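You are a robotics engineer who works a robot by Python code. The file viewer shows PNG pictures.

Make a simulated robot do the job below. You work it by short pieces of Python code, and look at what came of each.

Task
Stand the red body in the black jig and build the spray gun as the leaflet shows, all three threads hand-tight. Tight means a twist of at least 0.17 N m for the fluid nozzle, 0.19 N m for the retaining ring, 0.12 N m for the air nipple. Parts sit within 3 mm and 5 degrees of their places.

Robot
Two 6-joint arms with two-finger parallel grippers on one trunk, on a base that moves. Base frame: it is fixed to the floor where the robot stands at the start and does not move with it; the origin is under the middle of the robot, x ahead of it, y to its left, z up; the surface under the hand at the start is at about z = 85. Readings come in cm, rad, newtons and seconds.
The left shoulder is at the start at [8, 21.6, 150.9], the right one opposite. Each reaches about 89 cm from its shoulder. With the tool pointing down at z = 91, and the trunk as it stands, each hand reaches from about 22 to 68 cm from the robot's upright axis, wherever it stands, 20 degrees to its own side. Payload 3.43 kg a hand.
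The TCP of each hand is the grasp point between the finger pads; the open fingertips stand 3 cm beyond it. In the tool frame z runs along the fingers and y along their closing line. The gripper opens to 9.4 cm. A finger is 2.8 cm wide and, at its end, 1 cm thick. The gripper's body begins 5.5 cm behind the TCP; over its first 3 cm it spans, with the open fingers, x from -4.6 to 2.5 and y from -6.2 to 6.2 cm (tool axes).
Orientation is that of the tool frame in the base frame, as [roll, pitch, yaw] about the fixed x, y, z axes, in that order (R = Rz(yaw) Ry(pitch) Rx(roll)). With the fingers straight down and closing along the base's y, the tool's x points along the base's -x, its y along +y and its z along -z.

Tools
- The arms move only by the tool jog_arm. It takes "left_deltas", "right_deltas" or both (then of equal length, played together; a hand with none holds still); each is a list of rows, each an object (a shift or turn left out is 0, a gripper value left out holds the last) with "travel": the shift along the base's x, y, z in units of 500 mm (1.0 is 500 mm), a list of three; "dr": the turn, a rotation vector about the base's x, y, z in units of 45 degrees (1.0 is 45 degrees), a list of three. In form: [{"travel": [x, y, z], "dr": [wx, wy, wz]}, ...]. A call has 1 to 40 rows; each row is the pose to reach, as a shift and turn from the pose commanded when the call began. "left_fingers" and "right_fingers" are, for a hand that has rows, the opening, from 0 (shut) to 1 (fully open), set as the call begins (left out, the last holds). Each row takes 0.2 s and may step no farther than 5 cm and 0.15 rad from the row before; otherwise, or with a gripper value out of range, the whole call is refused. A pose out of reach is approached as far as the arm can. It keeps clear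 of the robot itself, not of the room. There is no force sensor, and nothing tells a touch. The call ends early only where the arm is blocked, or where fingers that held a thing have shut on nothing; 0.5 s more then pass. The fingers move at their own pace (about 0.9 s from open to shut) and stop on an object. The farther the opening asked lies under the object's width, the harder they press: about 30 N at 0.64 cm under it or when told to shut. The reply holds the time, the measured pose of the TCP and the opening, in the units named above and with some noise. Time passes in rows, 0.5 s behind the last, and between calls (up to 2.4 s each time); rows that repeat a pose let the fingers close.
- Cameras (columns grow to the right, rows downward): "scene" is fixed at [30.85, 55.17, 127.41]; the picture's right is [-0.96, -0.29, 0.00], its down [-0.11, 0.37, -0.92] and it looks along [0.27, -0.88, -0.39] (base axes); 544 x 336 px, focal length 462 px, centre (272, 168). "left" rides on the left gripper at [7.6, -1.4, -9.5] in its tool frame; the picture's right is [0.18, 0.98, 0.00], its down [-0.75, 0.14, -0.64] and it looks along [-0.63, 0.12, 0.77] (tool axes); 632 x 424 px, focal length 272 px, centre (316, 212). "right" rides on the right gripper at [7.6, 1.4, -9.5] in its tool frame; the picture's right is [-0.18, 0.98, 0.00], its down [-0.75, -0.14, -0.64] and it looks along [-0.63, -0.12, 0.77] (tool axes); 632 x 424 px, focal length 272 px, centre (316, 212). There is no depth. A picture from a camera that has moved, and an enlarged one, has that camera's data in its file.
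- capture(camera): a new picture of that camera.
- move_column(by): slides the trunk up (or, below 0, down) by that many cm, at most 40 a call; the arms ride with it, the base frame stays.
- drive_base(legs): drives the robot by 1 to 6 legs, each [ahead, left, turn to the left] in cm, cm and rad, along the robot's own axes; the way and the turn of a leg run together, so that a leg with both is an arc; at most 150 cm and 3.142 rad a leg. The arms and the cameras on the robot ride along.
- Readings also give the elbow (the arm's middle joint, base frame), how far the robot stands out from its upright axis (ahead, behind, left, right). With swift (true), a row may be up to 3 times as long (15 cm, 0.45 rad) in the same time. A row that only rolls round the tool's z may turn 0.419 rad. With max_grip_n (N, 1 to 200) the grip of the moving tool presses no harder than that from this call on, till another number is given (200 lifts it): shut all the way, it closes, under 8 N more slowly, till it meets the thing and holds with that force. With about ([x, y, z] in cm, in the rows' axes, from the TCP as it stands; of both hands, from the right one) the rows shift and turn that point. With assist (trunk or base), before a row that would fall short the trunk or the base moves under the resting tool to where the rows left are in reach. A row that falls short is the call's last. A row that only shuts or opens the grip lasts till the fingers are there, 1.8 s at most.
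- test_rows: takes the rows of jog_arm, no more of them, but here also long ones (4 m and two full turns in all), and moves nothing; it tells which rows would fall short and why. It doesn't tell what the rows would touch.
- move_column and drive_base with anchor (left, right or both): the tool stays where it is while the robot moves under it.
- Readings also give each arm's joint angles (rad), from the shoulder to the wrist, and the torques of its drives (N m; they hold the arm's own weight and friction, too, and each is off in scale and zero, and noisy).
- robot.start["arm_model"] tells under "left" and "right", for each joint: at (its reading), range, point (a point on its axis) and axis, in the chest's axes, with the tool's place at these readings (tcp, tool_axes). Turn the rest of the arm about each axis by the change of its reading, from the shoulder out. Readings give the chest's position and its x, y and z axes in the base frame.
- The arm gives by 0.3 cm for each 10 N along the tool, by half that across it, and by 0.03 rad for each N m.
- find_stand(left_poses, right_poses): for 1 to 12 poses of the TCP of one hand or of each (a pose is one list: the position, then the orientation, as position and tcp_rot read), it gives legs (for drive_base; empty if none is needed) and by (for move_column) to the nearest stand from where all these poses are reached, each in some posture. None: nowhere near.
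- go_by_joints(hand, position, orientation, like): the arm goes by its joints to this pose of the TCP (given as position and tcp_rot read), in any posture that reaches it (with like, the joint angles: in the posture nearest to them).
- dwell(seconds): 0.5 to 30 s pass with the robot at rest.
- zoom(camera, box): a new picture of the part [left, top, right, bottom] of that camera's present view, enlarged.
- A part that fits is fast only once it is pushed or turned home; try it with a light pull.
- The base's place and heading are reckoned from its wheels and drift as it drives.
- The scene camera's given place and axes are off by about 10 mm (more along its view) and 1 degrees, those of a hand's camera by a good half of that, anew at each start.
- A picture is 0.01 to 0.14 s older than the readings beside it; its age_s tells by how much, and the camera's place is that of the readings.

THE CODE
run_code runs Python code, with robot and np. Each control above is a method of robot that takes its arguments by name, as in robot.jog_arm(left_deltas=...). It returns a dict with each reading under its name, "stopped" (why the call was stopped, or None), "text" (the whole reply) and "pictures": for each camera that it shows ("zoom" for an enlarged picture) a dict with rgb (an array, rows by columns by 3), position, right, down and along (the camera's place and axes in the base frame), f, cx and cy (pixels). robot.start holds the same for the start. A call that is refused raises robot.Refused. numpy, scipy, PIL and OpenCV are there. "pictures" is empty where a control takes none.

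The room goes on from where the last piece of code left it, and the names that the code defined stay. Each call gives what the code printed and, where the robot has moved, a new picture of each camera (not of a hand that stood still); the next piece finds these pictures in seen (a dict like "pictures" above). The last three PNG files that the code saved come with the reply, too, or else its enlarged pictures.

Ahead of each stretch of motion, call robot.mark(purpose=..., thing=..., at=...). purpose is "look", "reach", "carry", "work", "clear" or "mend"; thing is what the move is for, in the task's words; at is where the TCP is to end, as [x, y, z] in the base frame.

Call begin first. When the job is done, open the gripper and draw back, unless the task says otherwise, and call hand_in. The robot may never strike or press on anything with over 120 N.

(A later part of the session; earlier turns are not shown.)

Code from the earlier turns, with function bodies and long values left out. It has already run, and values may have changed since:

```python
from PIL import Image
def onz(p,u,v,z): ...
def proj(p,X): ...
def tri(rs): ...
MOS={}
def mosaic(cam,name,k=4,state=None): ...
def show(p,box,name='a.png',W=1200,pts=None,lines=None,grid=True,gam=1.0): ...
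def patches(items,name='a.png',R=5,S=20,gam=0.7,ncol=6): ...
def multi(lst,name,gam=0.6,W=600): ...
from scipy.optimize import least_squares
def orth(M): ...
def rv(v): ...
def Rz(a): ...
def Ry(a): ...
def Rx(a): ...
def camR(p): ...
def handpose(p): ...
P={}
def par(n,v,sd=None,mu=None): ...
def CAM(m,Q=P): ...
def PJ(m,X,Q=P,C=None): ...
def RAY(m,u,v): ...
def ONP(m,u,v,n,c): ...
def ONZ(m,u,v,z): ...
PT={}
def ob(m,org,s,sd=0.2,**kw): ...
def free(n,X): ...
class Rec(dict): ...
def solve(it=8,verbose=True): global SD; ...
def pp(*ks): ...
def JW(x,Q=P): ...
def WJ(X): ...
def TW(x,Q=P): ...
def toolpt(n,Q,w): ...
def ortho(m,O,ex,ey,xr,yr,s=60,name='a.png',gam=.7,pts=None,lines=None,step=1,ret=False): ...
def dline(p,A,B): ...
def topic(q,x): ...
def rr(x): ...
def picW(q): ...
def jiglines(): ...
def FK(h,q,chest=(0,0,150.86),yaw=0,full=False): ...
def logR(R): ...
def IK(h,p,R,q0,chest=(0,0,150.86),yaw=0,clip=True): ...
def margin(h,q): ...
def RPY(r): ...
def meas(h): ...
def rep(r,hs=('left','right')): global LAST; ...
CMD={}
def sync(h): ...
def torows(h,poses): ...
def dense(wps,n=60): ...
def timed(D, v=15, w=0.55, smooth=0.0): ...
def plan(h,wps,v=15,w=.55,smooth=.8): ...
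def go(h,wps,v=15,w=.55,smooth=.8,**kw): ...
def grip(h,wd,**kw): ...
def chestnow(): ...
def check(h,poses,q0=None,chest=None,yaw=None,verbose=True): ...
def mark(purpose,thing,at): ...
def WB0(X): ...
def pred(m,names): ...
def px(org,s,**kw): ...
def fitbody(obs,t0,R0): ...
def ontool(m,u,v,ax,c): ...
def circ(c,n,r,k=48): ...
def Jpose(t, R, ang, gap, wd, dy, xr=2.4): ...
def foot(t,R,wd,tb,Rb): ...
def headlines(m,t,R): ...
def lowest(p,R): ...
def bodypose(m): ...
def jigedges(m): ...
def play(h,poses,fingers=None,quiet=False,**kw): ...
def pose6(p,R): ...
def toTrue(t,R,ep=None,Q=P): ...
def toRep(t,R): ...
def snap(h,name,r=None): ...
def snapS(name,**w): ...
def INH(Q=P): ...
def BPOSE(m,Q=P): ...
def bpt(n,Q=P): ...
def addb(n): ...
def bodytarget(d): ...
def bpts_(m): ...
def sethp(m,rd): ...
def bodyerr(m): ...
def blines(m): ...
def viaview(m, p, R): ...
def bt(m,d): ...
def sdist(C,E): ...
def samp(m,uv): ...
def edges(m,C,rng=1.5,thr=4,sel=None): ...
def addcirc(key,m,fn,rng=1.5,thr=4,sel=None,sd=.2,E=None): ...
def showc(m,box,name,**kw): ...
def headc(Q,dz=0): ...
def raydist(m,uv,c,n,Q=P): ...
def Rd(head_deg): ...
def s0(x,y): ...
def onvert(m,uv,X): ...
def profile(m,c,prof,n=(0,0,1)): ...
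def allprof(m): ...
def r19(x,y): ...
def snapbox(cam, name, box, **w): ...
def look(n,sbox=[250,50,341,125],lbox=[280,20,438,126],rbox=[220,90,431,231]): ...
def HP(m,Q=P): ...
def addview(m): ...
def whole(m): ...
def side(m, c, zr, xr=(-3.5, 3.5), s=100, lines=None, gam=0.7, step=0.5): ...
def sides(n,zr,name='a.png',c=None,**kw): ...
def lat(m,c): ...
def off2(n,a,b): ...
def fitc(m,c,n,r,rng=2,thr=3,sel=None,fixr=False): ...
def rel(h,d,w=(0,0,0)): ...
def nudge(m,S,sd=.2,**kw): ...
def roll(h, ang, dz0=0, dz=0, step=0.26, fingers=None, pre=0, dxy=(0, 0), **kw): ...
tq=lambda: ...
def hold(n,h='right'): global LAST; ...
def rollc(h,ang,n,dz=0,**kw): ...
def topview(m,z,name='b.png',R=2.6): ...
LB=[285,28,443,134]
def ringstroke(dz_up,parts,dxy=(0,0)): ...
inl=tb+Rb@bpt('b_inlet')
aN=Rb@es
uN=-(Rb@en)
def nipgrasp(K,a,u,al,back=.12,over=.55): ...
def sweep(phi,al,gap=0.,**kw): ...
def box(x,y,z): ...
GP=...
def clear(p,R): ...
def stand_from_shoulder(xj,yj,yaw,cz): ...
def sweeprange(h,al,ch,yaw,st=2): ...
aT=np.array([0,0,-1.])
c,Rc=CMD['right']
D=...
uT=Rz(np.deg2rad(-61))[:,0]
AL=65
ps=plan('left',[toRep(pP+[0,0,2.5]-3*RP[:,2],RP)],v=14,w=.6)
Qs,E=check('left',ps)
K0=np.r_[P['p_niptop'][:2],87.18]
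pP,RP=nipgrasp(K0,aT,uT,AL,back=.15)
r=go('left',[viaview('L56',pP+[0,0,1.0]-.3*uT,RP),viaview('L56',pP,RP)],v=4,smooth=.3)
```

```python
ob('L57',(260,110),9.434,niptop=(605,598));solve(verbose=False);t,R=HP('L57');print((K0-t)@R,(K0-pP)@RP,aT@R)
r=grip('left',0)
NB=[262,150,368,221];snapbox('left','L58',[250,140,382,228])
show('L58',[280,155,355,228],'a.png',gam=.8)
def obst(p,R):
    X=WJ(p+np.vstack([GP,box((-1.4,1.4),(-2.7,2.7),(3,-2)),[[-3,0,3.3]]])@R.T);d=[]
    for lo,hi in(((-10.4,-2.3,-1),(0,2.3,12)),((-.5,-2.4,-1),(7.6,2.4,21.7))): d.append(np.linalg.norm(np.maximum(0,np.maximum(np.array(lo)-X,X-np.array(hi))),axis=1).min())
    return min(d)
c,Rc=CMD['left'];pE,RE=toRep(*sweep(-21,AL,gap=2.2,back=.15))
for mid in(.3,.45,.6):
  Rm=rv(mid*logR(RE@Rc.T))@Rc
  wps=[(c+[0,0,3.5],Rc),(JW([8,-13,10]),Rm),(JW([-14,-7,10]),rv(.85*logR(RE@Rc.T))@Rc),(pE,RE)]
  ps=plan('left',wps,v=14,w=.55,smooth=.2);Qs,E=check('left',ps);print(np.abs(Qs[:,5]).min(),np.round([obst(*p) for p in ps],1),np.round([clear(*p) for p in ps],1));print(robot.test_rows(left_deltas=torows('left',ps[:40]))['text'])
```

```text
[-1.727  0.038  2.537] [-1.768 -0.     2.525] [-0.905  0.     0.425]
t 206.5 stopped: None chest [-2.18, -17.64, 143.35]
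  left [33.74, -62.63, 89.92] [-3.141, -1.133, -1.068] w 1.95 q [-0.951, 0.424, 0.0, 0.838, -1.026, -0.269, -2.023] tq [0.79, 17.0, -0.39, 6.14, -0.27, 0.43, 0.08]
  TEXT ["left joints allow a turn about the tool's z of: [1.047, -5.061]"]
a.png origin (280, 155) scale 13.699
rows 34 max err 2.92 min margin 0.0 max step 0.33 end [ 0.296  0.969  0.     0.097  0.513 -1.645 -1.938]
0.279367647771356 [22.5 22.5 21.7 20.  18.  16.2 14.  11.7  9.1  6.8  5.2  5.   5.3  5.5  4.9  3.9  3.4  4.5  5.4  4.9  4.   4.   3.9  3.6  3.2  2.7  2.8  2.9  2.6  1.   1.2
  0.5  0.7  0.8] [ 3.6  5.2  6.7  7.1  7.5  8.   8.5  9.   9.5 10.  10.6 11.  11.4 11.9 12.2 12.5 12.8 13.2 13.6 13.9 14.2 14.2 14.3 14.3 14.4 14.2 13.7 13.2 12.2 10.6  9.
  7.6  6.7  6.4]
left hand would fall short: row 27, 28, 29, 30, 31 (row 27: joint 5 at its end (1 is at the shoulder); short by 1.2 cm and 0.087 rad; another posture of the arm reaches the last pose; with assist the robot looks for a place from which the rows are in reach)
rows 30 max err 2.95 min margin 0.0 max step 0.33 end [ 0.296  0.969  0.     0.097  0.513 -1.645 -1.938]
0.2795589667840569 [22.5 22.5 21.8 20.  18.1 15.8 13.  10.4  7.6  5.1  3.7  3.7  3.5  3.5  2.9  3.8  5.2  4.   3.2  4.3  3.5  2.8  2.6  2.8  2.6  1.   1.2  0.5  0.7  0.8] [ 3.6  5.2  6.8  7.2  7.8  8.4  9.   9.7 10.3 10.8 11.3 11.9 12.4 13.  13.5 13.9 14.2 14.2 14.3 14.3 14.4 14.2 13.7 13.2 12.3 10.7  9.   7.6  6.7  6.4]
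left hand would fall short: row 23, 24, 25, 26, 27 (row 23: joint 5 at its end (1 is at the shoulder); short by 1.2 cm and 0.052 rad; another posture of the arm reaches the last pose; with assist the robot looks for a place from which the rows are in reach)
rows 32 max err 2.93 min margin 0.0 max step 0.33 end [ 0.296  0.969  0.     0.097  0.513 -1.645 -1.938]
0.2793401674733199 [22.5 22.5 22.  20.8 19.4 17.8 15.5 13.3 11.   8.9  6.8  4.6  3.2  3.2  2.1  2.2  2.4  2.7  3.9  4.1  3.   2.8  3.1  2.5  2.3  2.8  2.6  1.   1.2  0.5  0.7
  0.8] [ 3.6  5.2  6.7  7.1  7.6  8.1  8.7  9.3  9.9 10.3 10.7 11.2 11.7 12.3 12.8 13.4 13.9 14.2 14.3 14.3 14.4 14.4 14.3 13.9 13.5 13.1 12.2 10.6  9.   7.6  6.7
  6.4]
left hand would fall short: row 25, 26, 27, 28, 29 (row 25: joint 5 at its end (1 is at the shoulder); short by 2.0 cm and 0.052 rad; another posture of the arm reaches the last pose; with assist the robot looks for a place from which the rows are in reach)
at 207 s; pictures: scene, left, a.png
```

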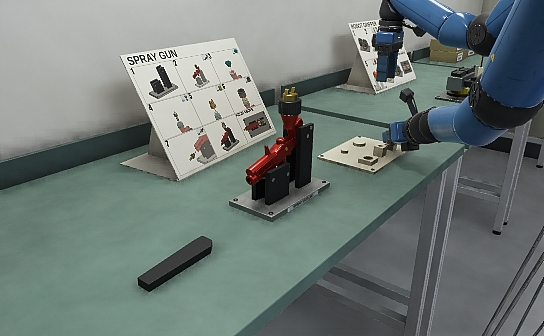

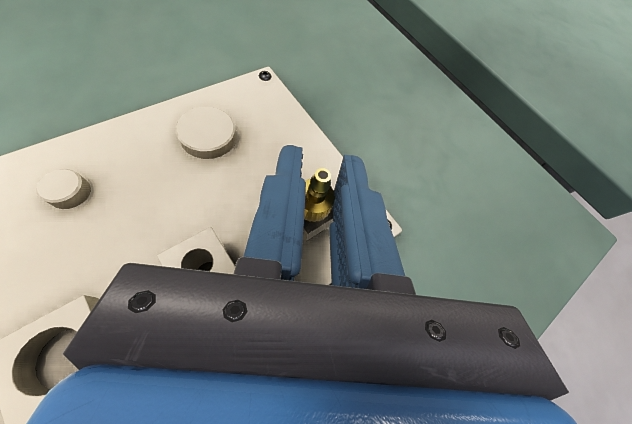

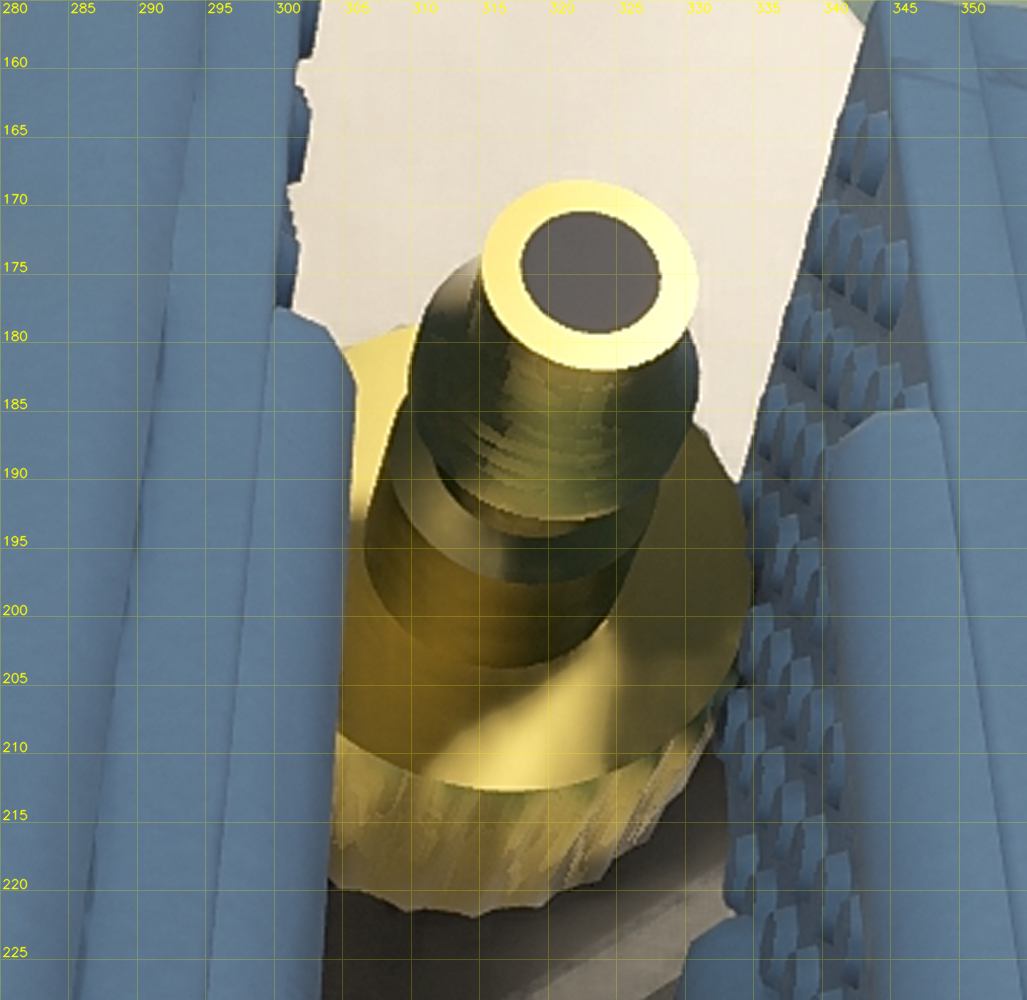

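```python
import inspect
kw=dict(back=.15,over=.55)
c,y=chestnow()
q0=np.array(LAST['left_joint angles'])
for gap in (0,.5,1.5,2.2,4):
    row=[]
    q=q0.copy()
    p,R=sweep(20,65,gap,**kw)
    Qs,E=check('left',timed(dense([CMD['left'],rel('left',[0,0,3]),(p,R)])),verbose=False);qm=Qs[-1]
    for phi in (-30,-25,-20,-15,-10,0,20,40,60,65,70,75):
        q=qm.copy()
        for ph in np.linspace(20,phi,8):
            p,R=sweep(ph,65,gap,**kw);q,e=IK('left',p,R,q,c,y)
        row.append('%d:%.2f/%.2f/%.1f'%(phi,e,margin('left',q),clear(p,R)))
    print(gap,' '.join(row))
for phi in (-20,0,20,45,68):
    p,R=sweep(phi,65,2.2,**kw);print(phi,p,WJ(p),'z',R[:,2],'x',R[:,0],'ang',np.rad2deg(np.linalg.norm(logR(R@CMD['left'][1].T))),obst(p,R))
print(WJ(toTrue(*CMD['left'])[0]),WJ(inl))
Image.fromarray(np.array(robot.capture(camera='scene')['pictures']['scene']['rgb'],np.uint8)).resize((1088,672)).save('a.png')
Image.fromarray(np.array(robot.capture(camera='left')['pictures']['left']['rgb'],np.uint8)).resize((1264,848)).save('b.png')
```

```text
0 -30:2.36/0.07/6.6 -25:0.87/0.00/6.8 -20:0.00/0.19/7.0 -15:0.00/0.16/7.1 -10:0.00/0.18/7.3 0:0.00/0.24/7.4 20:0.00/0.47/5.9 40:0.00/0.77/4.1 60:0.00/0.41/2.1 65:0.00/0.26/1.6 70:0.00/0.10/1.1 75:2.31/0.00/0.6
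0.5 -30:2.88/0.13/6.4 -25:1.03/0.00/6.7 -20:0.00/0.20/6.9 -15:0.00/0.17/7.0 -10:0.00/0.18/7.2 0:0.00/0.24/7.3 20:0.00/0.47/5.8 40:0.00/0.76/3.9 60:0.00/0.40/2.0 65:0.00/0.26/1.5 70:0.00/0.09/1.0 75:2.44/0.00/0.5
1.5 -30:3.05/0.00/6.2 -25:1.37/0.00/6.4 -20:0.00/0.23/6.6 -15:0.00/0.18/6.8 -10:0.00/0.18/6.9 0:0.00/0.25/7.1 20:0.00/0.46/5.6 40:0.00/0.75/3.7 60:0.00/0.38/1.7 65:0.00/0.24/1.2 70:0.00/0.08/0.8 75:2.71/0.00/0.3
2.2 -30:3.30/0.01/6.0 -25:1.46/0.13/6.3 -20:0.00/0.26/6.5 -15:0.00/0.19/6.6 -10:0.00/0.19/6.8 0:0.00/0.25/6.9 20:0.00/0.46/5.4 40:0.00/0.74/3.5 60:0.00/0.37/1.6 65:0.00/0.23/1.1 70:0.00/0.07/0.6 75:2.91/0.00/0.1
4 -30:3.93/0.00/5.6 -25:2.07/0.12/5.8 -20:0.56/0.00/6.0 -15:0.00/0.22/6.2 -10:0.00/0.20/6.3 0:0.00/0.25/6.5 20:0.00/0.45/5.0 40:0.00/0.72/3.1 60:0.00/0.33/1.1 65:0.00/0.19/0.6 70:0.00/0.04/0.2 75:3.45/0.00/-0.3
-20 [ 60.326 -14.095  92.28 ] [-15.377   0.498   6.03 ] z [-0.508 -0.46  -0.728] x [ 0.143  0.788 -0.599] ang 161.71916052840453 0.5971882976284881
0 [ 59.841 -13.888  92.372] [-15.398  -0.028   6.122] z [-0.223 -0.582 -0.782] x [ 0.276  0.731 -0.624] ang 149.80766721404623 0.5947213059667646
20 [ 59.341 -13.721  92.283] [-15.375  -0.556   6.033] z [ 0.071 -0.681 -0.729] x [ 0.413  0.685 -0.599] ang 138.52195358046558 0.5974122714485919
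45 [ 58.784 -13.6    91.936] [-15.29   -1.119   5.686] z [ 0.399 -0.752 -0.525] x [ 0.566  0.652 -0.504] ang 125.77131596689323 0.6074780879311543
68 [ 58.423 -13.591  91.438] [-15.169  -1.459   5.188] z [ 0.611 -0.757 -0.233] x [ 0.665  0.65  -0.368] ang 115.94795022187972 0.6217691511731243
[39.484 -7.095  3.547] [-10.302  -0.02    5.768]
at 207 s; pictures: a.png, b.png
```

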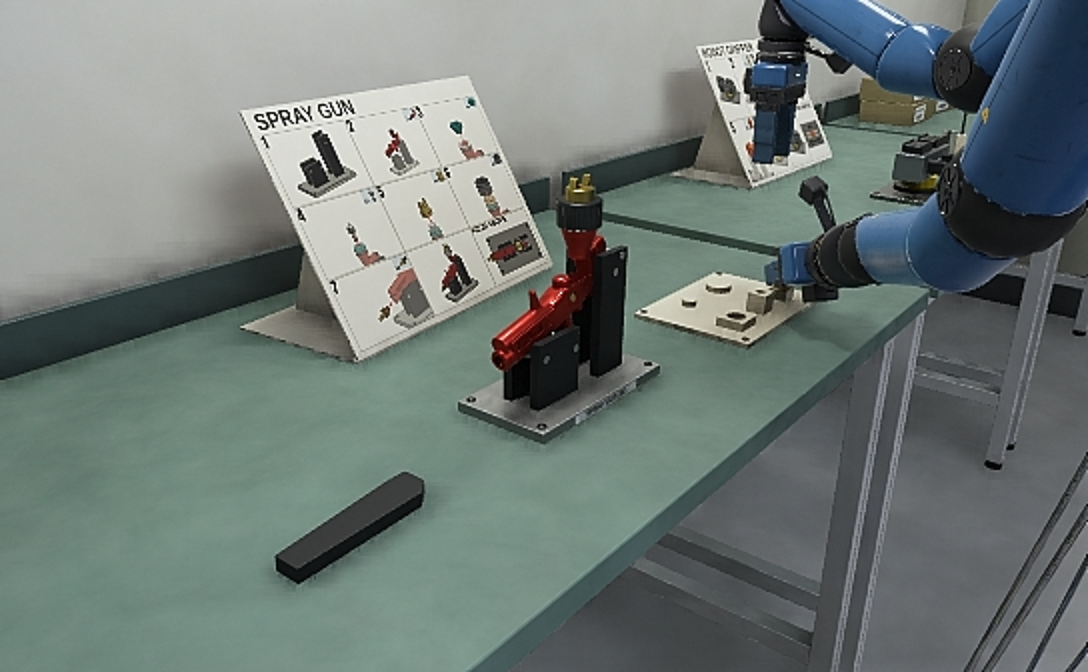

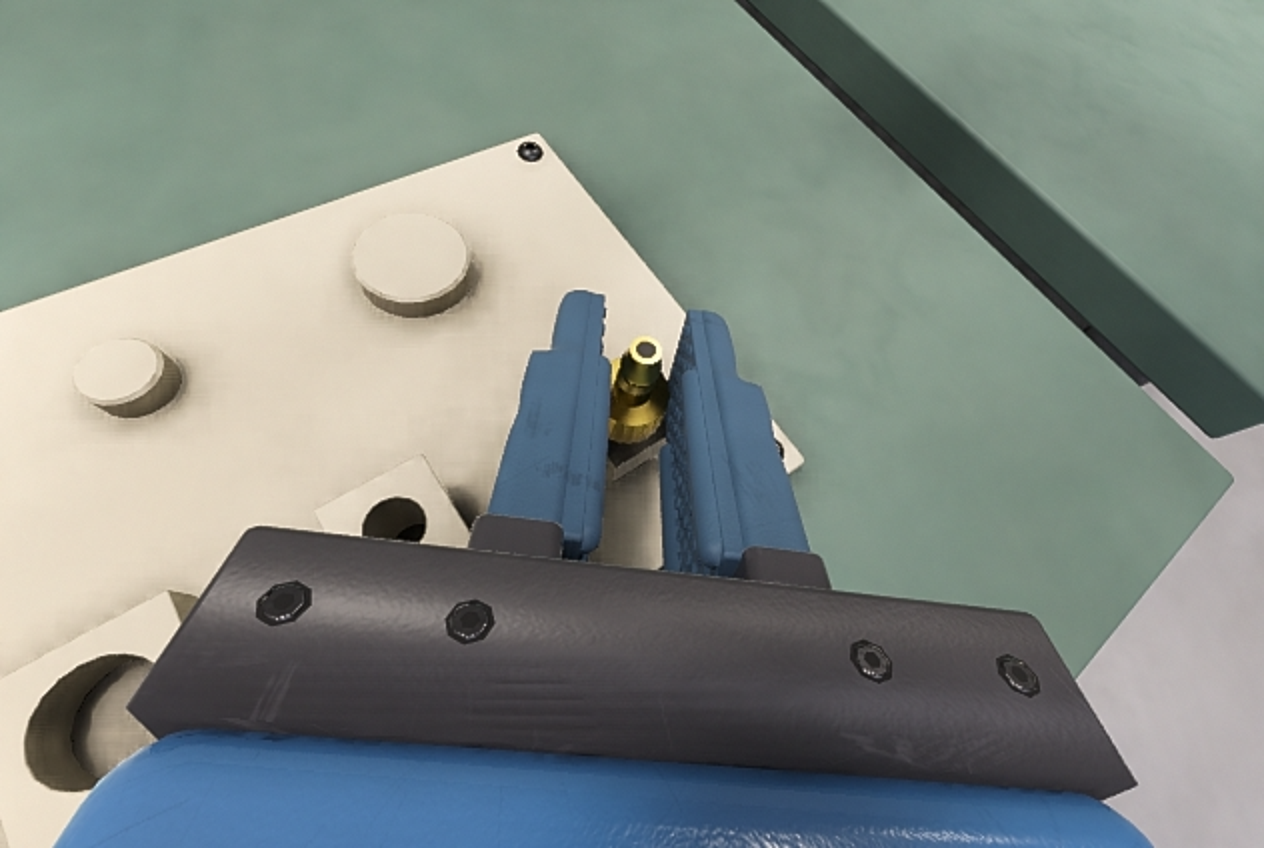

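```python
def carryplan(phi_end,gap_end=2.4):
    p0,R0=toTrue(*CMD['left'])
    pm,Rm=sweep(25,65,5.0,**kw)
    w=logR(Rm@R0.T)
    W=[(p0+[0,0,5.5],R0),(JW([28,-14,10]),rv(w*.12)@R0),(JW([4,-16,9.5]),rv(w*.42)@R0),(JW([-15,-10,7.5]),rv(w*.8)@R0),(pm,Rm),sweep(phi_end,65,gap_end,**kw)]
    A=timed(dense([CMD['left']]+[toRep(*x) for x in W]),14,.5,.7)
    return A
for ph in (-20,-15,-10,0):
    A=carryplan(ph)
    Qs,E=check('left',A)
    print(ph,len(A),robot.test_rows(left_deltas=torows('left',A[:40]))['text'][:600])
A=carryplan(-15)
for p,R in A:
    t,Rt=toTrue(p,R);print(WJ(t).round(1),round(obst(t,Rt),1),round(clear(t,Rt),1),(p-CMD['left'][0]).round(2) if np.linalg.norm(p-CMD['left'][0])<8 else '')
```

```text
rows 40 max err 0.0 min margin 0.2 max step 0.2 end [ 0.301  0.901  0.     0.239  0.521 -1.7   -1.911]
-20 40 every row is in reach
rows 39 max err 0.0 min margin 0.19 max step 0.18 end [ 0.312  0.703  0.     0.651  0.561 -1.813 -1.841]
-15 39 every row is in reach
rows 38 max err 0.0 min margin 0.19 max step 0.18 end [ 0.323  0.612  0.     0.828  0.59  -1.815 -1.833]
-10 38 every row is in reach
rows 36 max err 0.0 min margin 0.24 max step 0.18 end [ 0.345  0.477  0.     1.067  0.641 -1.761 -1.855]
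0 36 every row is in reach
[39.5 -7.1  4.1] 22.7 3.6 [ 0.   -0.    0.55]
[39.4 -7.2  5.6] 22.6 5.1 [-0.02  0.12  2.08]
[38.7 -7.6  7.5] 22.3 7.0 [-0.16  0.88  3.98]
[37.4 -8.4  8.8] 21.7 8.3 [-0.44  2.44  5.28]
[35.3 -9.6  9.4] 20.6 8.8 [-0.85  4.77  5.84]
[ 33.  -11.    9.6] 19.5 9.0 
[ 30.6 -12.4   9.8] 18.5 9.2 
[ 28.1 -13.4   9.9] 16.3 9.4 
[ 25.5 -14.1   9.9] 14.1 9.5 
[ 22.7 -14.4   9.9] 11.9 9.5 
[ 20.  -14.7   9.8] 10.2 9.6 
[ 17.2 -14.9   9.8] 9.5 9.6 
[ 14.5 -15.1   9.7] 9.6 9.5 
[ 11.7 -15.4   9.7] 9.7 9.4 
[  8.9 -15.6   9.6] 10.0 9.3 
[  6.3 -15.7   9.5] 10.2 9.3 
[  3.8 -15.6   9.4] 10.0 9.2 
[  1.5 -15.2   9.2] 9.5 9.2 
[ -0.6 -14.5   9. ] 8.7 9.1 
[ -2.7 -13.9   8.8] 7.9 9.1 
[ -4.8 -13.2   8.6] 7.2 9.1 
[ -6.9 -12.6   8.4] 6.4 9.2 
[ -9.  -11.9   8.1] 5.7 9.0 
[-11.1 -11.2   7.9] 5.0 8.7 
[-13.  -10.5   7.7] 4.3 8.5 
[-14.5  -9.3   7.4] 4.2 8.2 
[-15.6  -7.8   7. ] 3.3 7.8 
[-16.4  -5.9   6.5] 2.9 6.8 
[-17.   -4.    6.1] 2.6 5.8 
[-17.5  -2.3   5.7] 2.7 5.1 
[-17.7  -1.2   5.5] 2.9 4.9 
[-17.6  -0.5   5.5] 2.8 5.1 
[-17.3  -0.3   5.6] 2.5 5.6 
[-16.9  -0.2   5.7] 2.1 6.1 
[-16.6  -0.    5.8] 1.7 6.5 
[-16.2   0.1   5.9] 1.4 6.6 
[-15.9   0.3   5.9] 1.1 6.6 
[-15.7   0.3   6. ] 0.9 6.6 
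[-15.6   0.4   6. ] 0.8 6.6
at 207 s; pictures: scene
```

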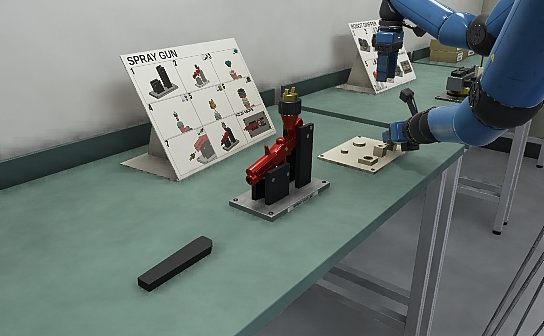

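```python
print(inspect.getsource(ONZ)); print(GP.shape, GP.min(0), GP.max(0))
print(np.unique(GP[:,2]))
for z in np.unique(GP[:,2]):
    g=GP[GP[:,2]==z];print(z,g[:,:2].min(0),g[:,:2].max(0))
zt=P['zt'][0]
for px in ((138,285),(149,292),(212,251)):
    print(ONZ('S0',px,zt))
for px in ((138,278),(149,285),(212,241),(202,236)):
    print(ONZ('S0',px,zt+1.3))
```

```text
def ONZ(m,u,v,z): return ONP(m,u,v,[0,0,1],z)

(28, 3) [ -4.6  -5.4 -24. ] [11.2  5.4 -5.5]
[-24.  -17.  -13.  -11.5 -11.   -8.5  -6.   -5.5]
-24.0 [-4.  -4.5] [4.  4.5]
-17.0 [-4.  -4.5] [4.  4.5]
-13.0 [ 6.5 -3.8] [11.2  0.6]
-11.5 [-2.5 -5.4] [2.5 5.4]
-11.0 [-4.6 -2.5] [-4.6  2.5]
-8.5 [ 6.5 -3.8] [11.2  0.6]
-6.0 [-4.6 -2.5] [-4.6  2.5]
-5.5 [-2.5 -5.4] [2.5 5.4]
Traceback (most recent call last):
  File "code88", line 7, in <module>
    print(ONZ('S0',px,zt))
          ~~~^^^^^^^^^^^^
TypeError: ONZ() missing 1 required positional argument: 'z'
at 207 s; pictures: none, as the robot has not moved
```

```python
zt=P['zt'][0]
for px in ((138,285),(149,292),(212,251)):
    print(ONZ('S0',*px,zt))
BL=[]
for px in ((138,278),(149,285),(212,241),(202,236)):
    BL.append(ONZ('S0',*px,zt+(1.1 if px[0]<160 else 1.8)));print(BL[-1])
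for phi in (40,50,55,60,65,68):
    p,R=sweep(phi,65,0.3,**kw);G=p+GP@R.T;i=np.argsort(G[:,2])[:4];print(phi,[(G[k].round(1).tolist()) for k in i])
```

```text
[66.27   8.011 85.096]
[63.856  8.963 85.096]
[59.626 -3.936 85.096]
[66.281  7.802 86.196]
[63.857  8.783 86.196]
[59.66  -4.164 86.896]
[61.92  -5.113 86.896]
40 [[58.4, -1.2, 89.1], [53.5, -8.9, 91.0], [55.9, -4.3, 91.6], [56.9, 2.2, 91.7]]
50 [[58.3, -1.4, 88.1], [53.4, -9.2, 89.7], [56.2, 2.0, 90.2], [55.5, -4.4, 90.3]]
55 [[58.3, -1.5, 87.6], [53.4, -9.4, 89.0], [56.0, 1.9, 89.4], [55.4, -4.5, 89.7]]
60 [[58.3, -1.6, 87.1], [53.5, -9.6, 88.4], [55.8, 1.8, 88.6], [55.3, -4.7, 89.1]]
65 [[58.3, -1.8, 86.6], [53.6, -9.8, 87.7], [55.7, 1.6, 87.8], [55.3, -4.8, 88.4]]
68 [[58.4, -1.9, 86.3], [55.6, 1.5, 87.4], [53.8, -9.9, 87.4], [55.3, -4.9, 88.1]]
at 207 s; pictures: none, as the robot has not moved
```

```python
def carryplan(phi_end,gap_end=2.4):
    p0,R0=toTrue(*CMD['left'])
    pm,Rm=sweep(25,65,5.0,**kw)
    w=logR(Rm@R0.T)
    W=[(p0+[0,0,6.6],R0),(JW([28,-14,10.2]),rv(w*.12)@R0),(JW([4,-16,9.5]),rv(w*.42)@R0),(JW([-15.5,-10,7.5]),rv(w*.8)@R0),(pm,Rm),sweep(phi_end,65,gap_end,**kw)]
    return timed(dense([CMD['left']]+[toRep(*x) for x in W]),14,.52,.6)
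A=carryplan(-16,2.4);print(len(A),[(p-CMD['left'][0]).round(2) for p,R in A[:4]])
assert len(A)<=40
mark('carry','air nipple',A[-1][0])
play('left',A)
snap('left','L59');snapS('S59',L='L59')
show('S59',[200,120,300,200],'a.png');show('L59',[220,100,440,260],'b.png')
```

```text
39 [array([0.  , 0.  , 0.54]), array([0.  , 0.  , 2.17]), array([-0.06,  0.33,  4.43]), array([-0.27,  1.53,  5.96])]
t 214.7 stopped: None chest [-2.15, -17.63, 143.35]
  left [60.4, -13.76, 92.4] [-2.795, 0.658, 1.354] w 1.94 q [0.309, 0.719, 0.0, 0.623, 0.56, -1.819, -1.84] tq [0.93, 20.63, -0.25, 5.22, 0.77, -0.68, 0.09]
  TEXT ["left joints allow a turn about the tool's z of: [1.047, -4.712]"]
a.png origin (200, 120) scale 12.0
b.png origin (220, 100) scale 5.455
at 215 s; pictures: scene, left, a.png, b.png
```

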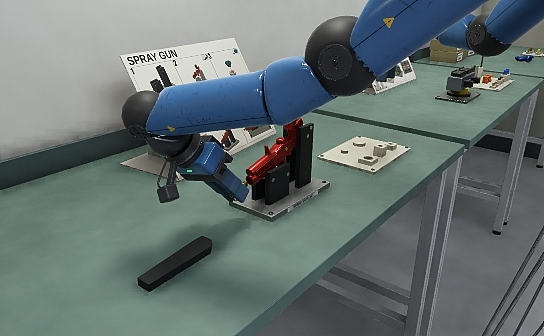

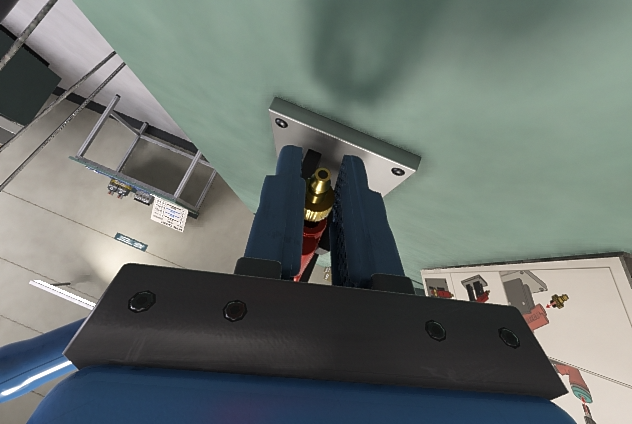

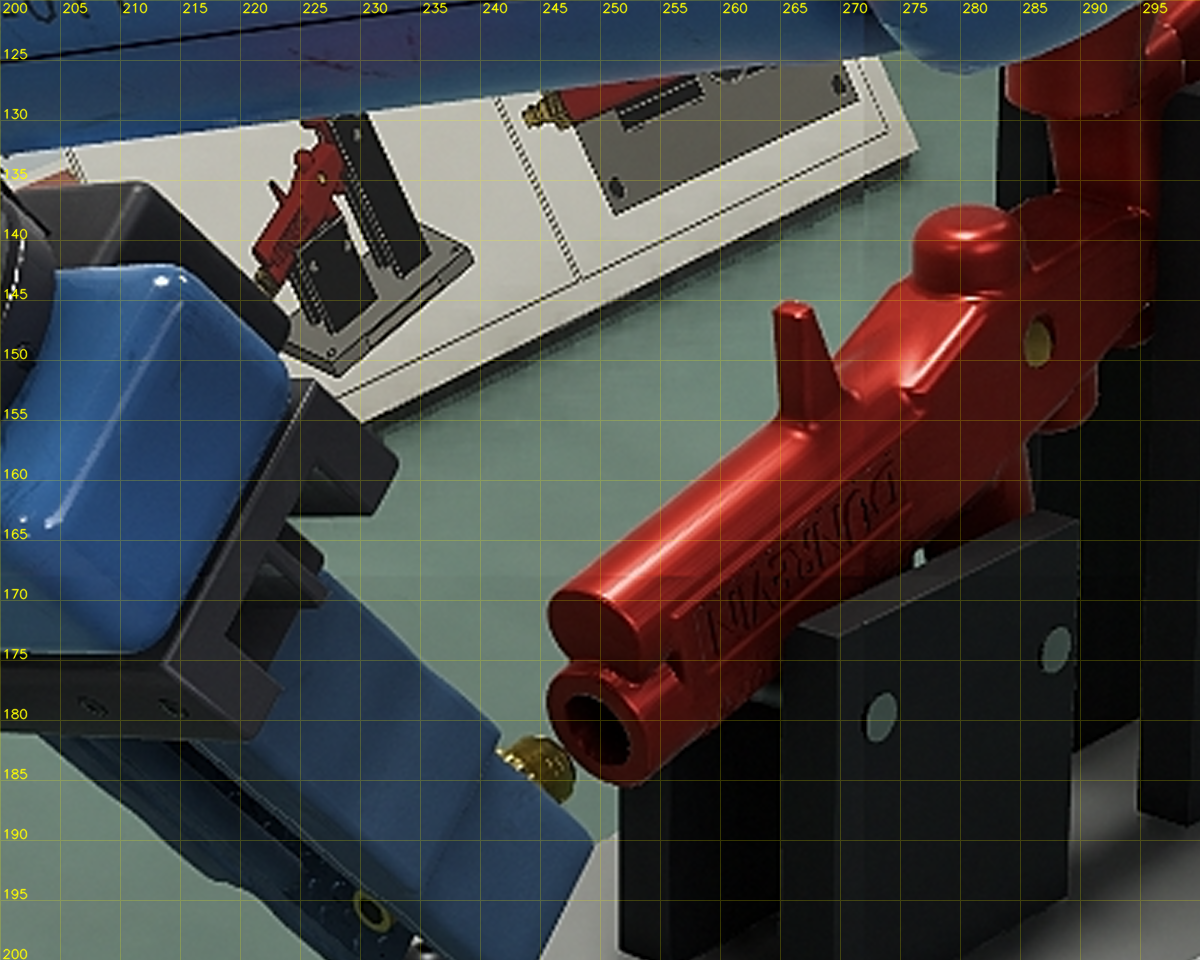

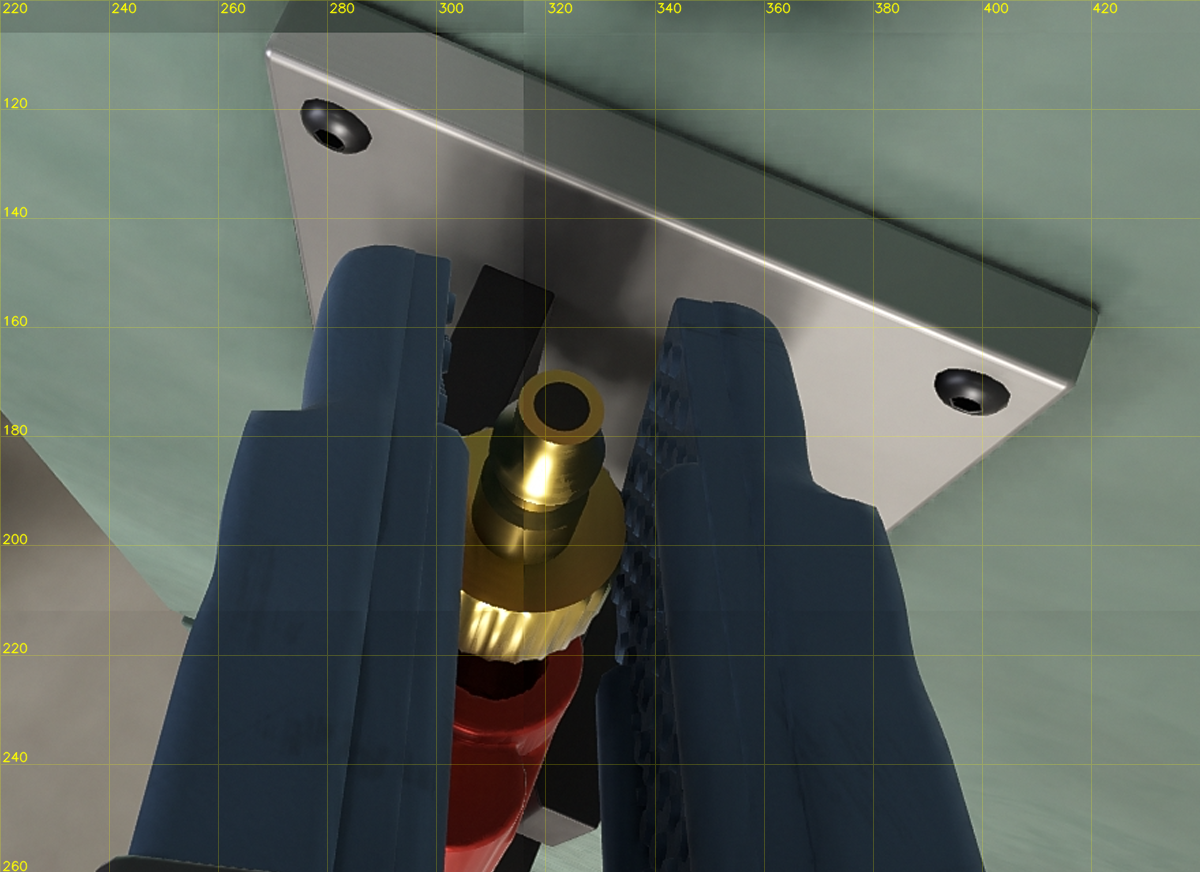

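```python
print([k for k in PT])
print(pred('L59',['jsmm','jsmp']),pred('S59',['Lg1','Lg2','Lg3','Lg4']))
KT=np.array([-1.73,0,2.54]);AT=np.array([-.905,0,.425])
def nipw(m): t,R=HP(m);return t+R@KT,R@AT
NPROF=[(-3.22,.39),(-3.22,.26),(-1.24,1.02),(0,1.02),(1.2,.55)]
def ovl(m,mh):
    K,a=nipw(mh);return profile(m,K,NPROF,a)+[PJ(m,circ(inl,aN,.62)),PJ(m,circ(inl,aN,1.0))]
show('L59',[265,110,415,250],'b.png',lines=ovl('L59','L59')+jigedges('L59'),pts=[PJ('L59',PT[n](P,'L59')) for n in('jsmm','jsmp')],gam=.7)
snapbox('scene','S59z',[205,158,295,214],L='L59')
show('S59z',[222,168,262,204],'a.png',lines=ovl('S59z','L59'),gam=.7)
show('S59z',[222,168,262,204],'c.png',gam=.7)
```

```text
['jsmm', 'jptmm', 'jpbmm', 'jsmp', 'jptmp', 'jpbmp', 'jspm', 'jptpm', 'jpbpm', 'jspp', 'jptpp', 'jpbpp', 'ln0to', 'ln0ti', 'ln0ch', 'ln0bo', 'ln0bi', 'lf0to', 'lf0ti', 'lf0ch', 'lf0bo', 'lf0bi', 'ln1to', 'ln1ti', 'ln1ch', 'ln1bo', 'ln1bi', 'lf1to', 'lf1ti', 'lf1ch', 'lf1bo', 'lf1bi', 'tn0to', 'tn0ti', 'tn0ch', 'tn0bo', 'tn0bi', 'tf0to', 'tf0ti', 'tf0ch', 'tf0bo', 'tf0bi', 'tn1to', 'tn1ti', 'tn1ch', 'tn1bo', 'tn1bi', 'tf1to', 'tf1ti', 'tf1ch', 'tf1bo', 'tf1bi', 'pin1n', 'pin1f', 'pin2n', 'pin2f', 'pin3n', 'pin3f', 'pin4n', 'pin4f', 'tsmm', 'tptmm', 'tpbmm', 'tsmp', 'tptmp', 'tpbmp', 'tspm', 'tptpm', 'tpbpm', 'tspp', 'tptpp', 'tpbpp', 'Lg1', 'Lg2', 'Lg3', 'Lg4', 'Ltpp', 'Ltpm', 'Ltmp', 'Ltmm', 'Rg1', 'Rg2', 'Rg3', 'Rg4', 'Rtpp', 'Rtpm', 'Rtmp', 'Rtmm', 'niptop', 'tealtop', 'b_hole', 'b_dimple', 'b_boss1', 'b_boss2', 'b_D1', 'b_D2', 'b_N1', 'b_N2', 'b_inlet', 'b_tip', 'caphole', 'noztip']
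[('jsmm', 'L59', np.float64(281.05856900124184), np.float64(123.45823792982935)), ('jsmp', 'L59', np.float64(397.7973362370381), np.float64(171.91902388553603))] [('Lg1', 'S59', np.float64(214.57522635309596), np.float64(179.51214297092005)), ('Lg2', 'S59', np.float64(207.83426576939857), np.float64(179.2768543589971)), ('Lg3', 'S59', np.float64(192.30295597332432), np.float64(178.73473217830386)), ('Lg4', 'S59', np.float64(186.24704901791682), np.float64(178.5233453338626))]
b.png origin (265, 110) scale 7.143
a.png origin (222, 168) scale 27.778
c.png origin (222, 168) scale 27.778
at 215 s; pictures: b.png, a.png, c.png
```

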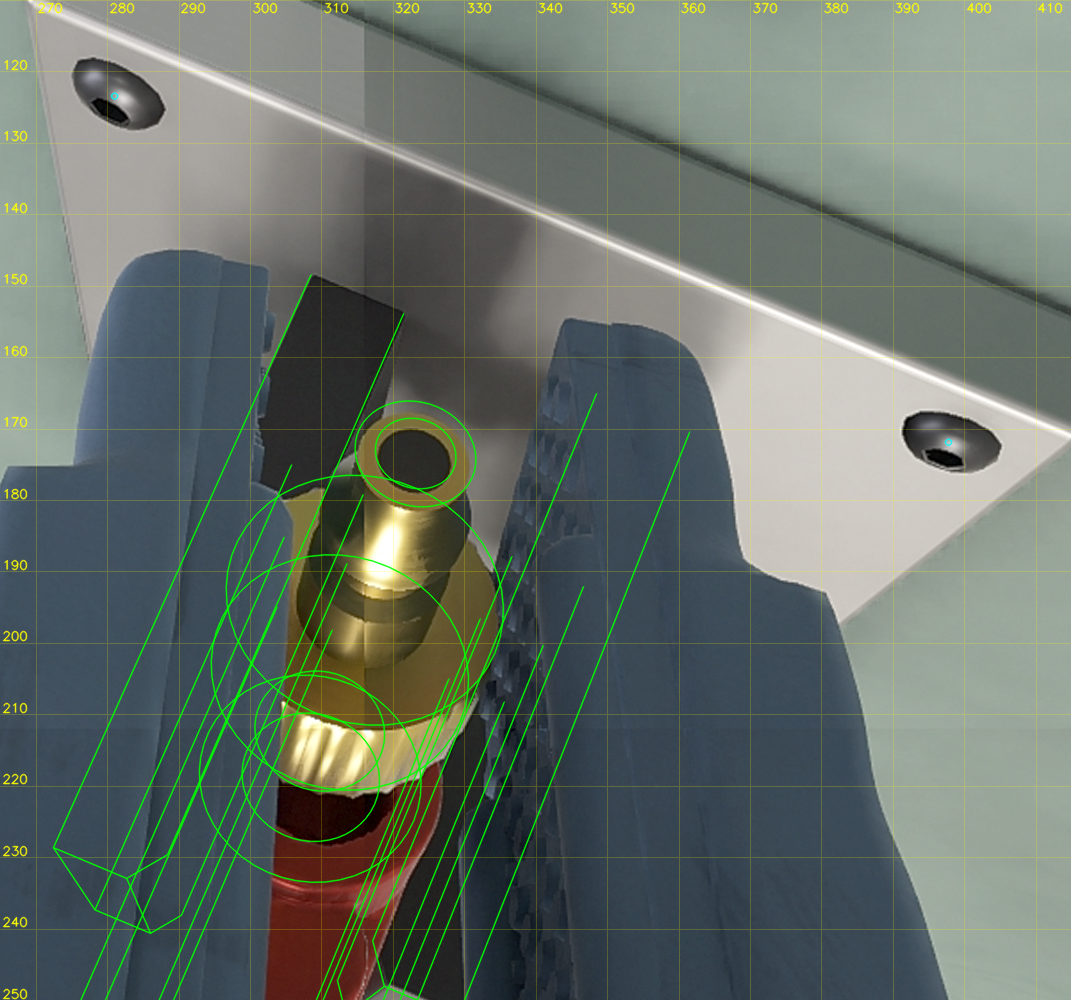

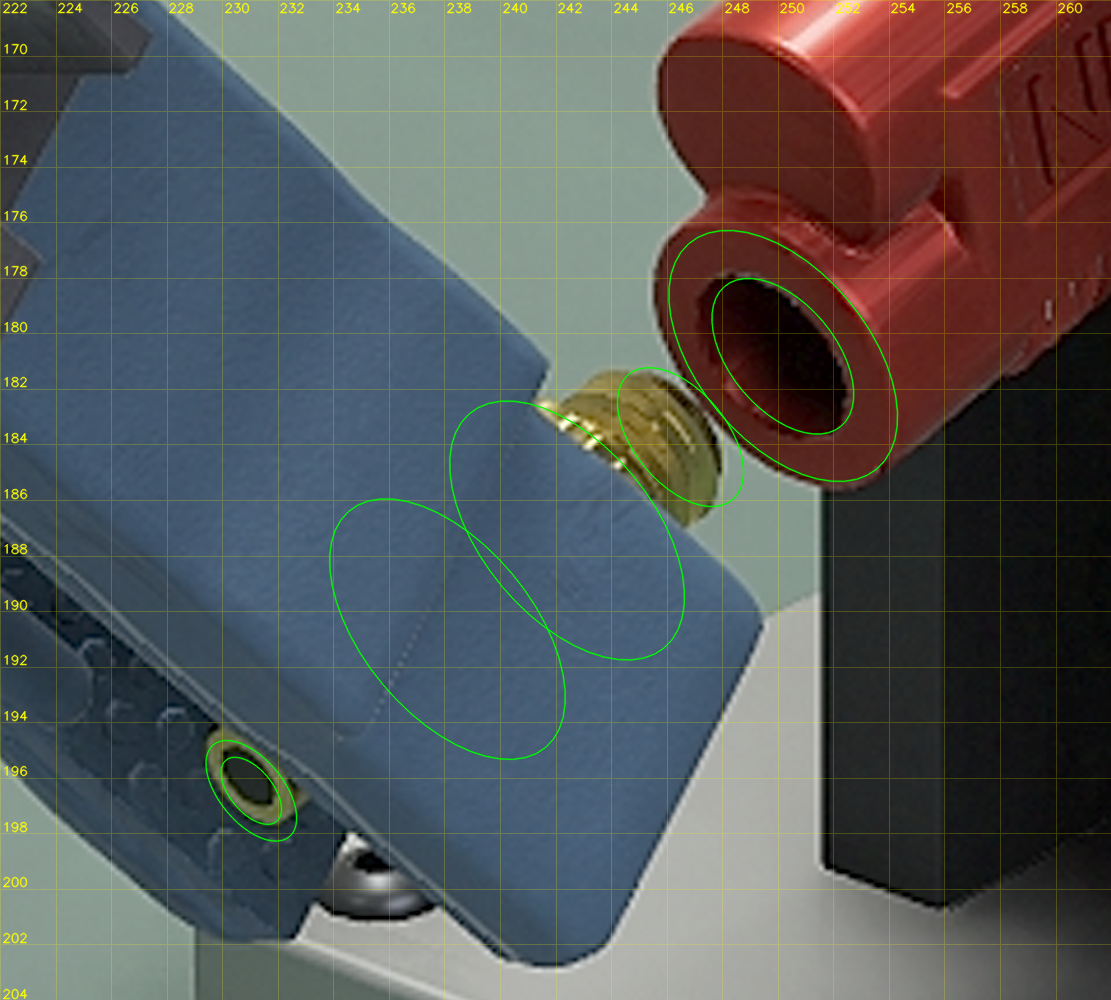

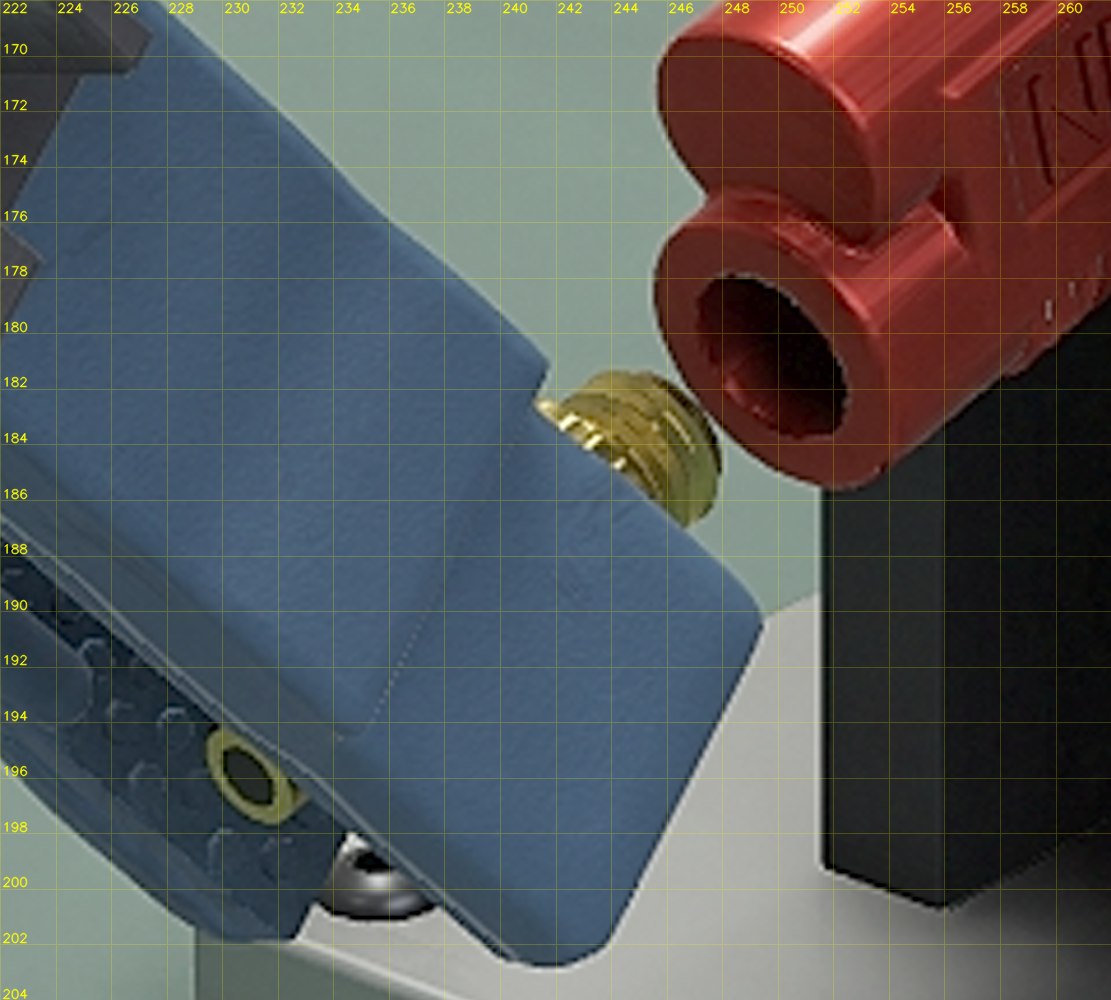

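```python
patches(pred('L59',['jptmm','jptmp','jpbmm','jpbmp','ln0bo','ln0bi','jsmm','jsmp'])+pred('S59',['Lg1','Lg2','Lg3','Lg4','b_tip','b_hole','b_inlet','Ltmm','Ltmp','Ltpm']),'a.png',R=5,S=20)
show('L59',[285,195,345,275],'b.png',gam=.6)
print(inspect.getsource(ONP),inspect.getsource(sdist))
```

```text
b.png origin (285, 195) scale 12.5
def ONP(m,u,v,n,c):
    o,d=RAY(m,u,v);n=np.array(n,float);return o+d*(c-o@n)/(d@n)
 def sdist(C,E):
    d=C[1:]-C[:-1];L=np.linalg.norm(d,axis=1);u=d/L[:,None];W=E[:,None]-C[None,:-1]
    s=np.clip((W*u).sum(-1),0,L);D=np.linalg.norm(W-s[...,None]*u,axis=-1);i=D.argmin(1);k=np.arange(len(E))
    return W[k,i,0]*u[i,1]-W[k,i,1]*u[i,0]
at 215 s; pictures: a.png, b.png
```

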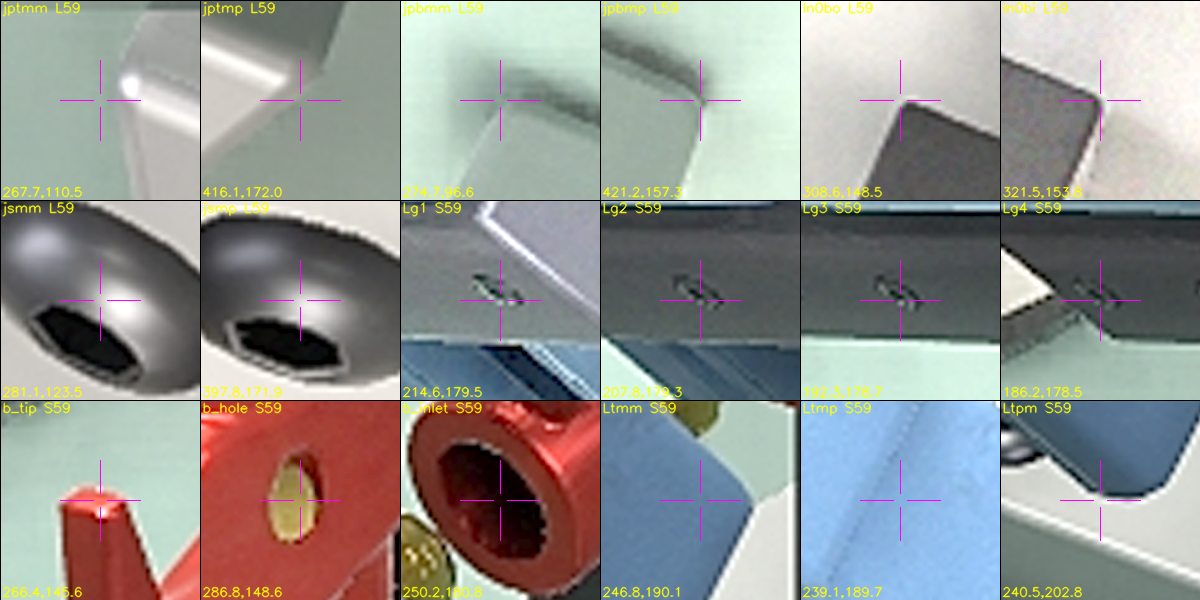

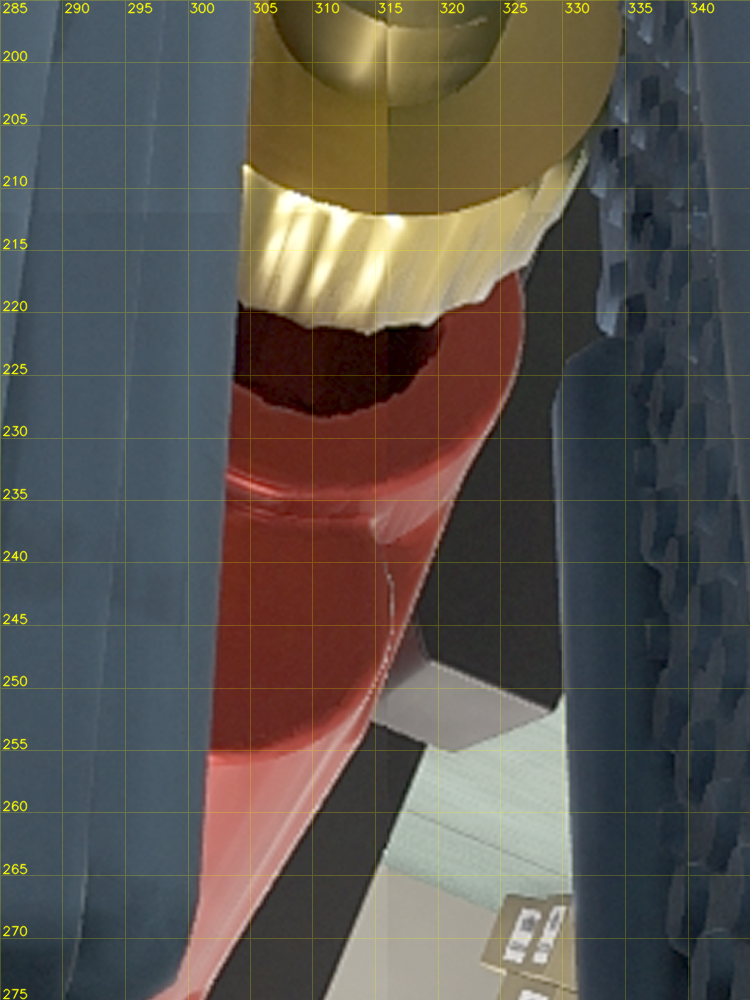

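```python
nudge('L59',20,sd=.3,ln0bo=(3,-1),ln0bi=(3,-1),jpbmp=(3,0),jpbmm=(2,1))
nudge('S59',20,sd=.15,Lg1=(-2,-9),Lg2=(-1,-8),Lg3=(-2,-7),Lg4=(-3,-6))
solve(it=4,verbose=False);pp('h_L59','base1')
eN=np.cross(aN,uN)   # third axis
BN=np.array([aN,uN,eN]);print(BN)
def fitinlet(ms,mh):
    x=np.zeros(5)
    for rng in (1.2,.6):
        c=inl+x[:3]@BN
        Es=edges(ms,PJ(ms,circ(c,aN,.64+x[3],90)),rng*.6,3)
        Eh=edges(mh,PJ(mh,circ(c,aN,.64+x[3],180)),rng*2,3,lambda E:(E[:,1]>222.3)&(E[:,0]>304.3))
        def f(x):
            c=inl+x[:3]@BN
            return np.r_[sdist(PJ(ms,circ(c,aN,.64+x[3],120)),Es),.5*sdist(PJ(mh,circ(c,aN,.64+x[3],120)),Eh),x[4]]
        s=least_squares(f,x,loss='soft_l1',f_scale=.15);x=s.x
    print(x,len(Es),len(Eh),np.sqrt(np.mean(s.fun**2)));return inl+x[:3]@BN,.64+x[3]
ci,ri=fitinlet('S59z','L59')
# nipple top by both cameras
top,e=tri([RAY('L59',265+416/7.143,110+461/7.143),RAY('S59z',222+252/27.778,168+776/27.778)])[:2]
K,a=nipw('L59');print('top meas',BN@(top-ci),e,'model top',BN@(K-3.22*a-ci),'model shoulder',BN@(K-ci),BN@a)
t,R=HP('L59');print('top in tool',(top-t)@R,KT-3.22*AT)
show('S59z',[226,172,258,202],'a.png',lines=profile('S59z',K,[(-3.22,.37),(.8,.62),(.95,.5)],a)+[PJ('S59z',circ(ci,aN,ri))],gam=.7)
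show('L59',[285,160,345,240],'b.png',lines=profile('L59',K,[(-3.22,.37),(-1.24,1.0),(0,1.04)],a)+[PJ('L59',circ(ci,aN,ri))],gam=.7)
```

```text
h_L59 [-0.001  0.021  0.042  0.001 -0.    -0.   ] +- [0.047 0.045 0.032 0.001 0.001 0.001]
base1 [-0.107 -0.169 -0.   ] +- [0.054 0.072 0.001]
[[-0.345 -0.909  0.235]
 [-0.086 -0.219 -0.972]
 [ 0.935 -0.355 -0.002]]
[-0.005  0.029  0.114  0.012  0.   ] 79 54 0.08842956652200196
top meas [-5.507 -0.159 -0.136] [0.005395060021067838, 0.00539506002108572] model top [-5.568 -0.138 -0.155] model shoulder [-2.349 -0.143 -0.165] [ 1.    -0.001 -0.003]
top in tool [1.118 0.013 1.175] [1.184 0.    1.171]
a.png origin (226, 172) scale 33.333
b.png origin (285, 160) scale 12.5
at 215 s; pictures: a.png, b.png
```

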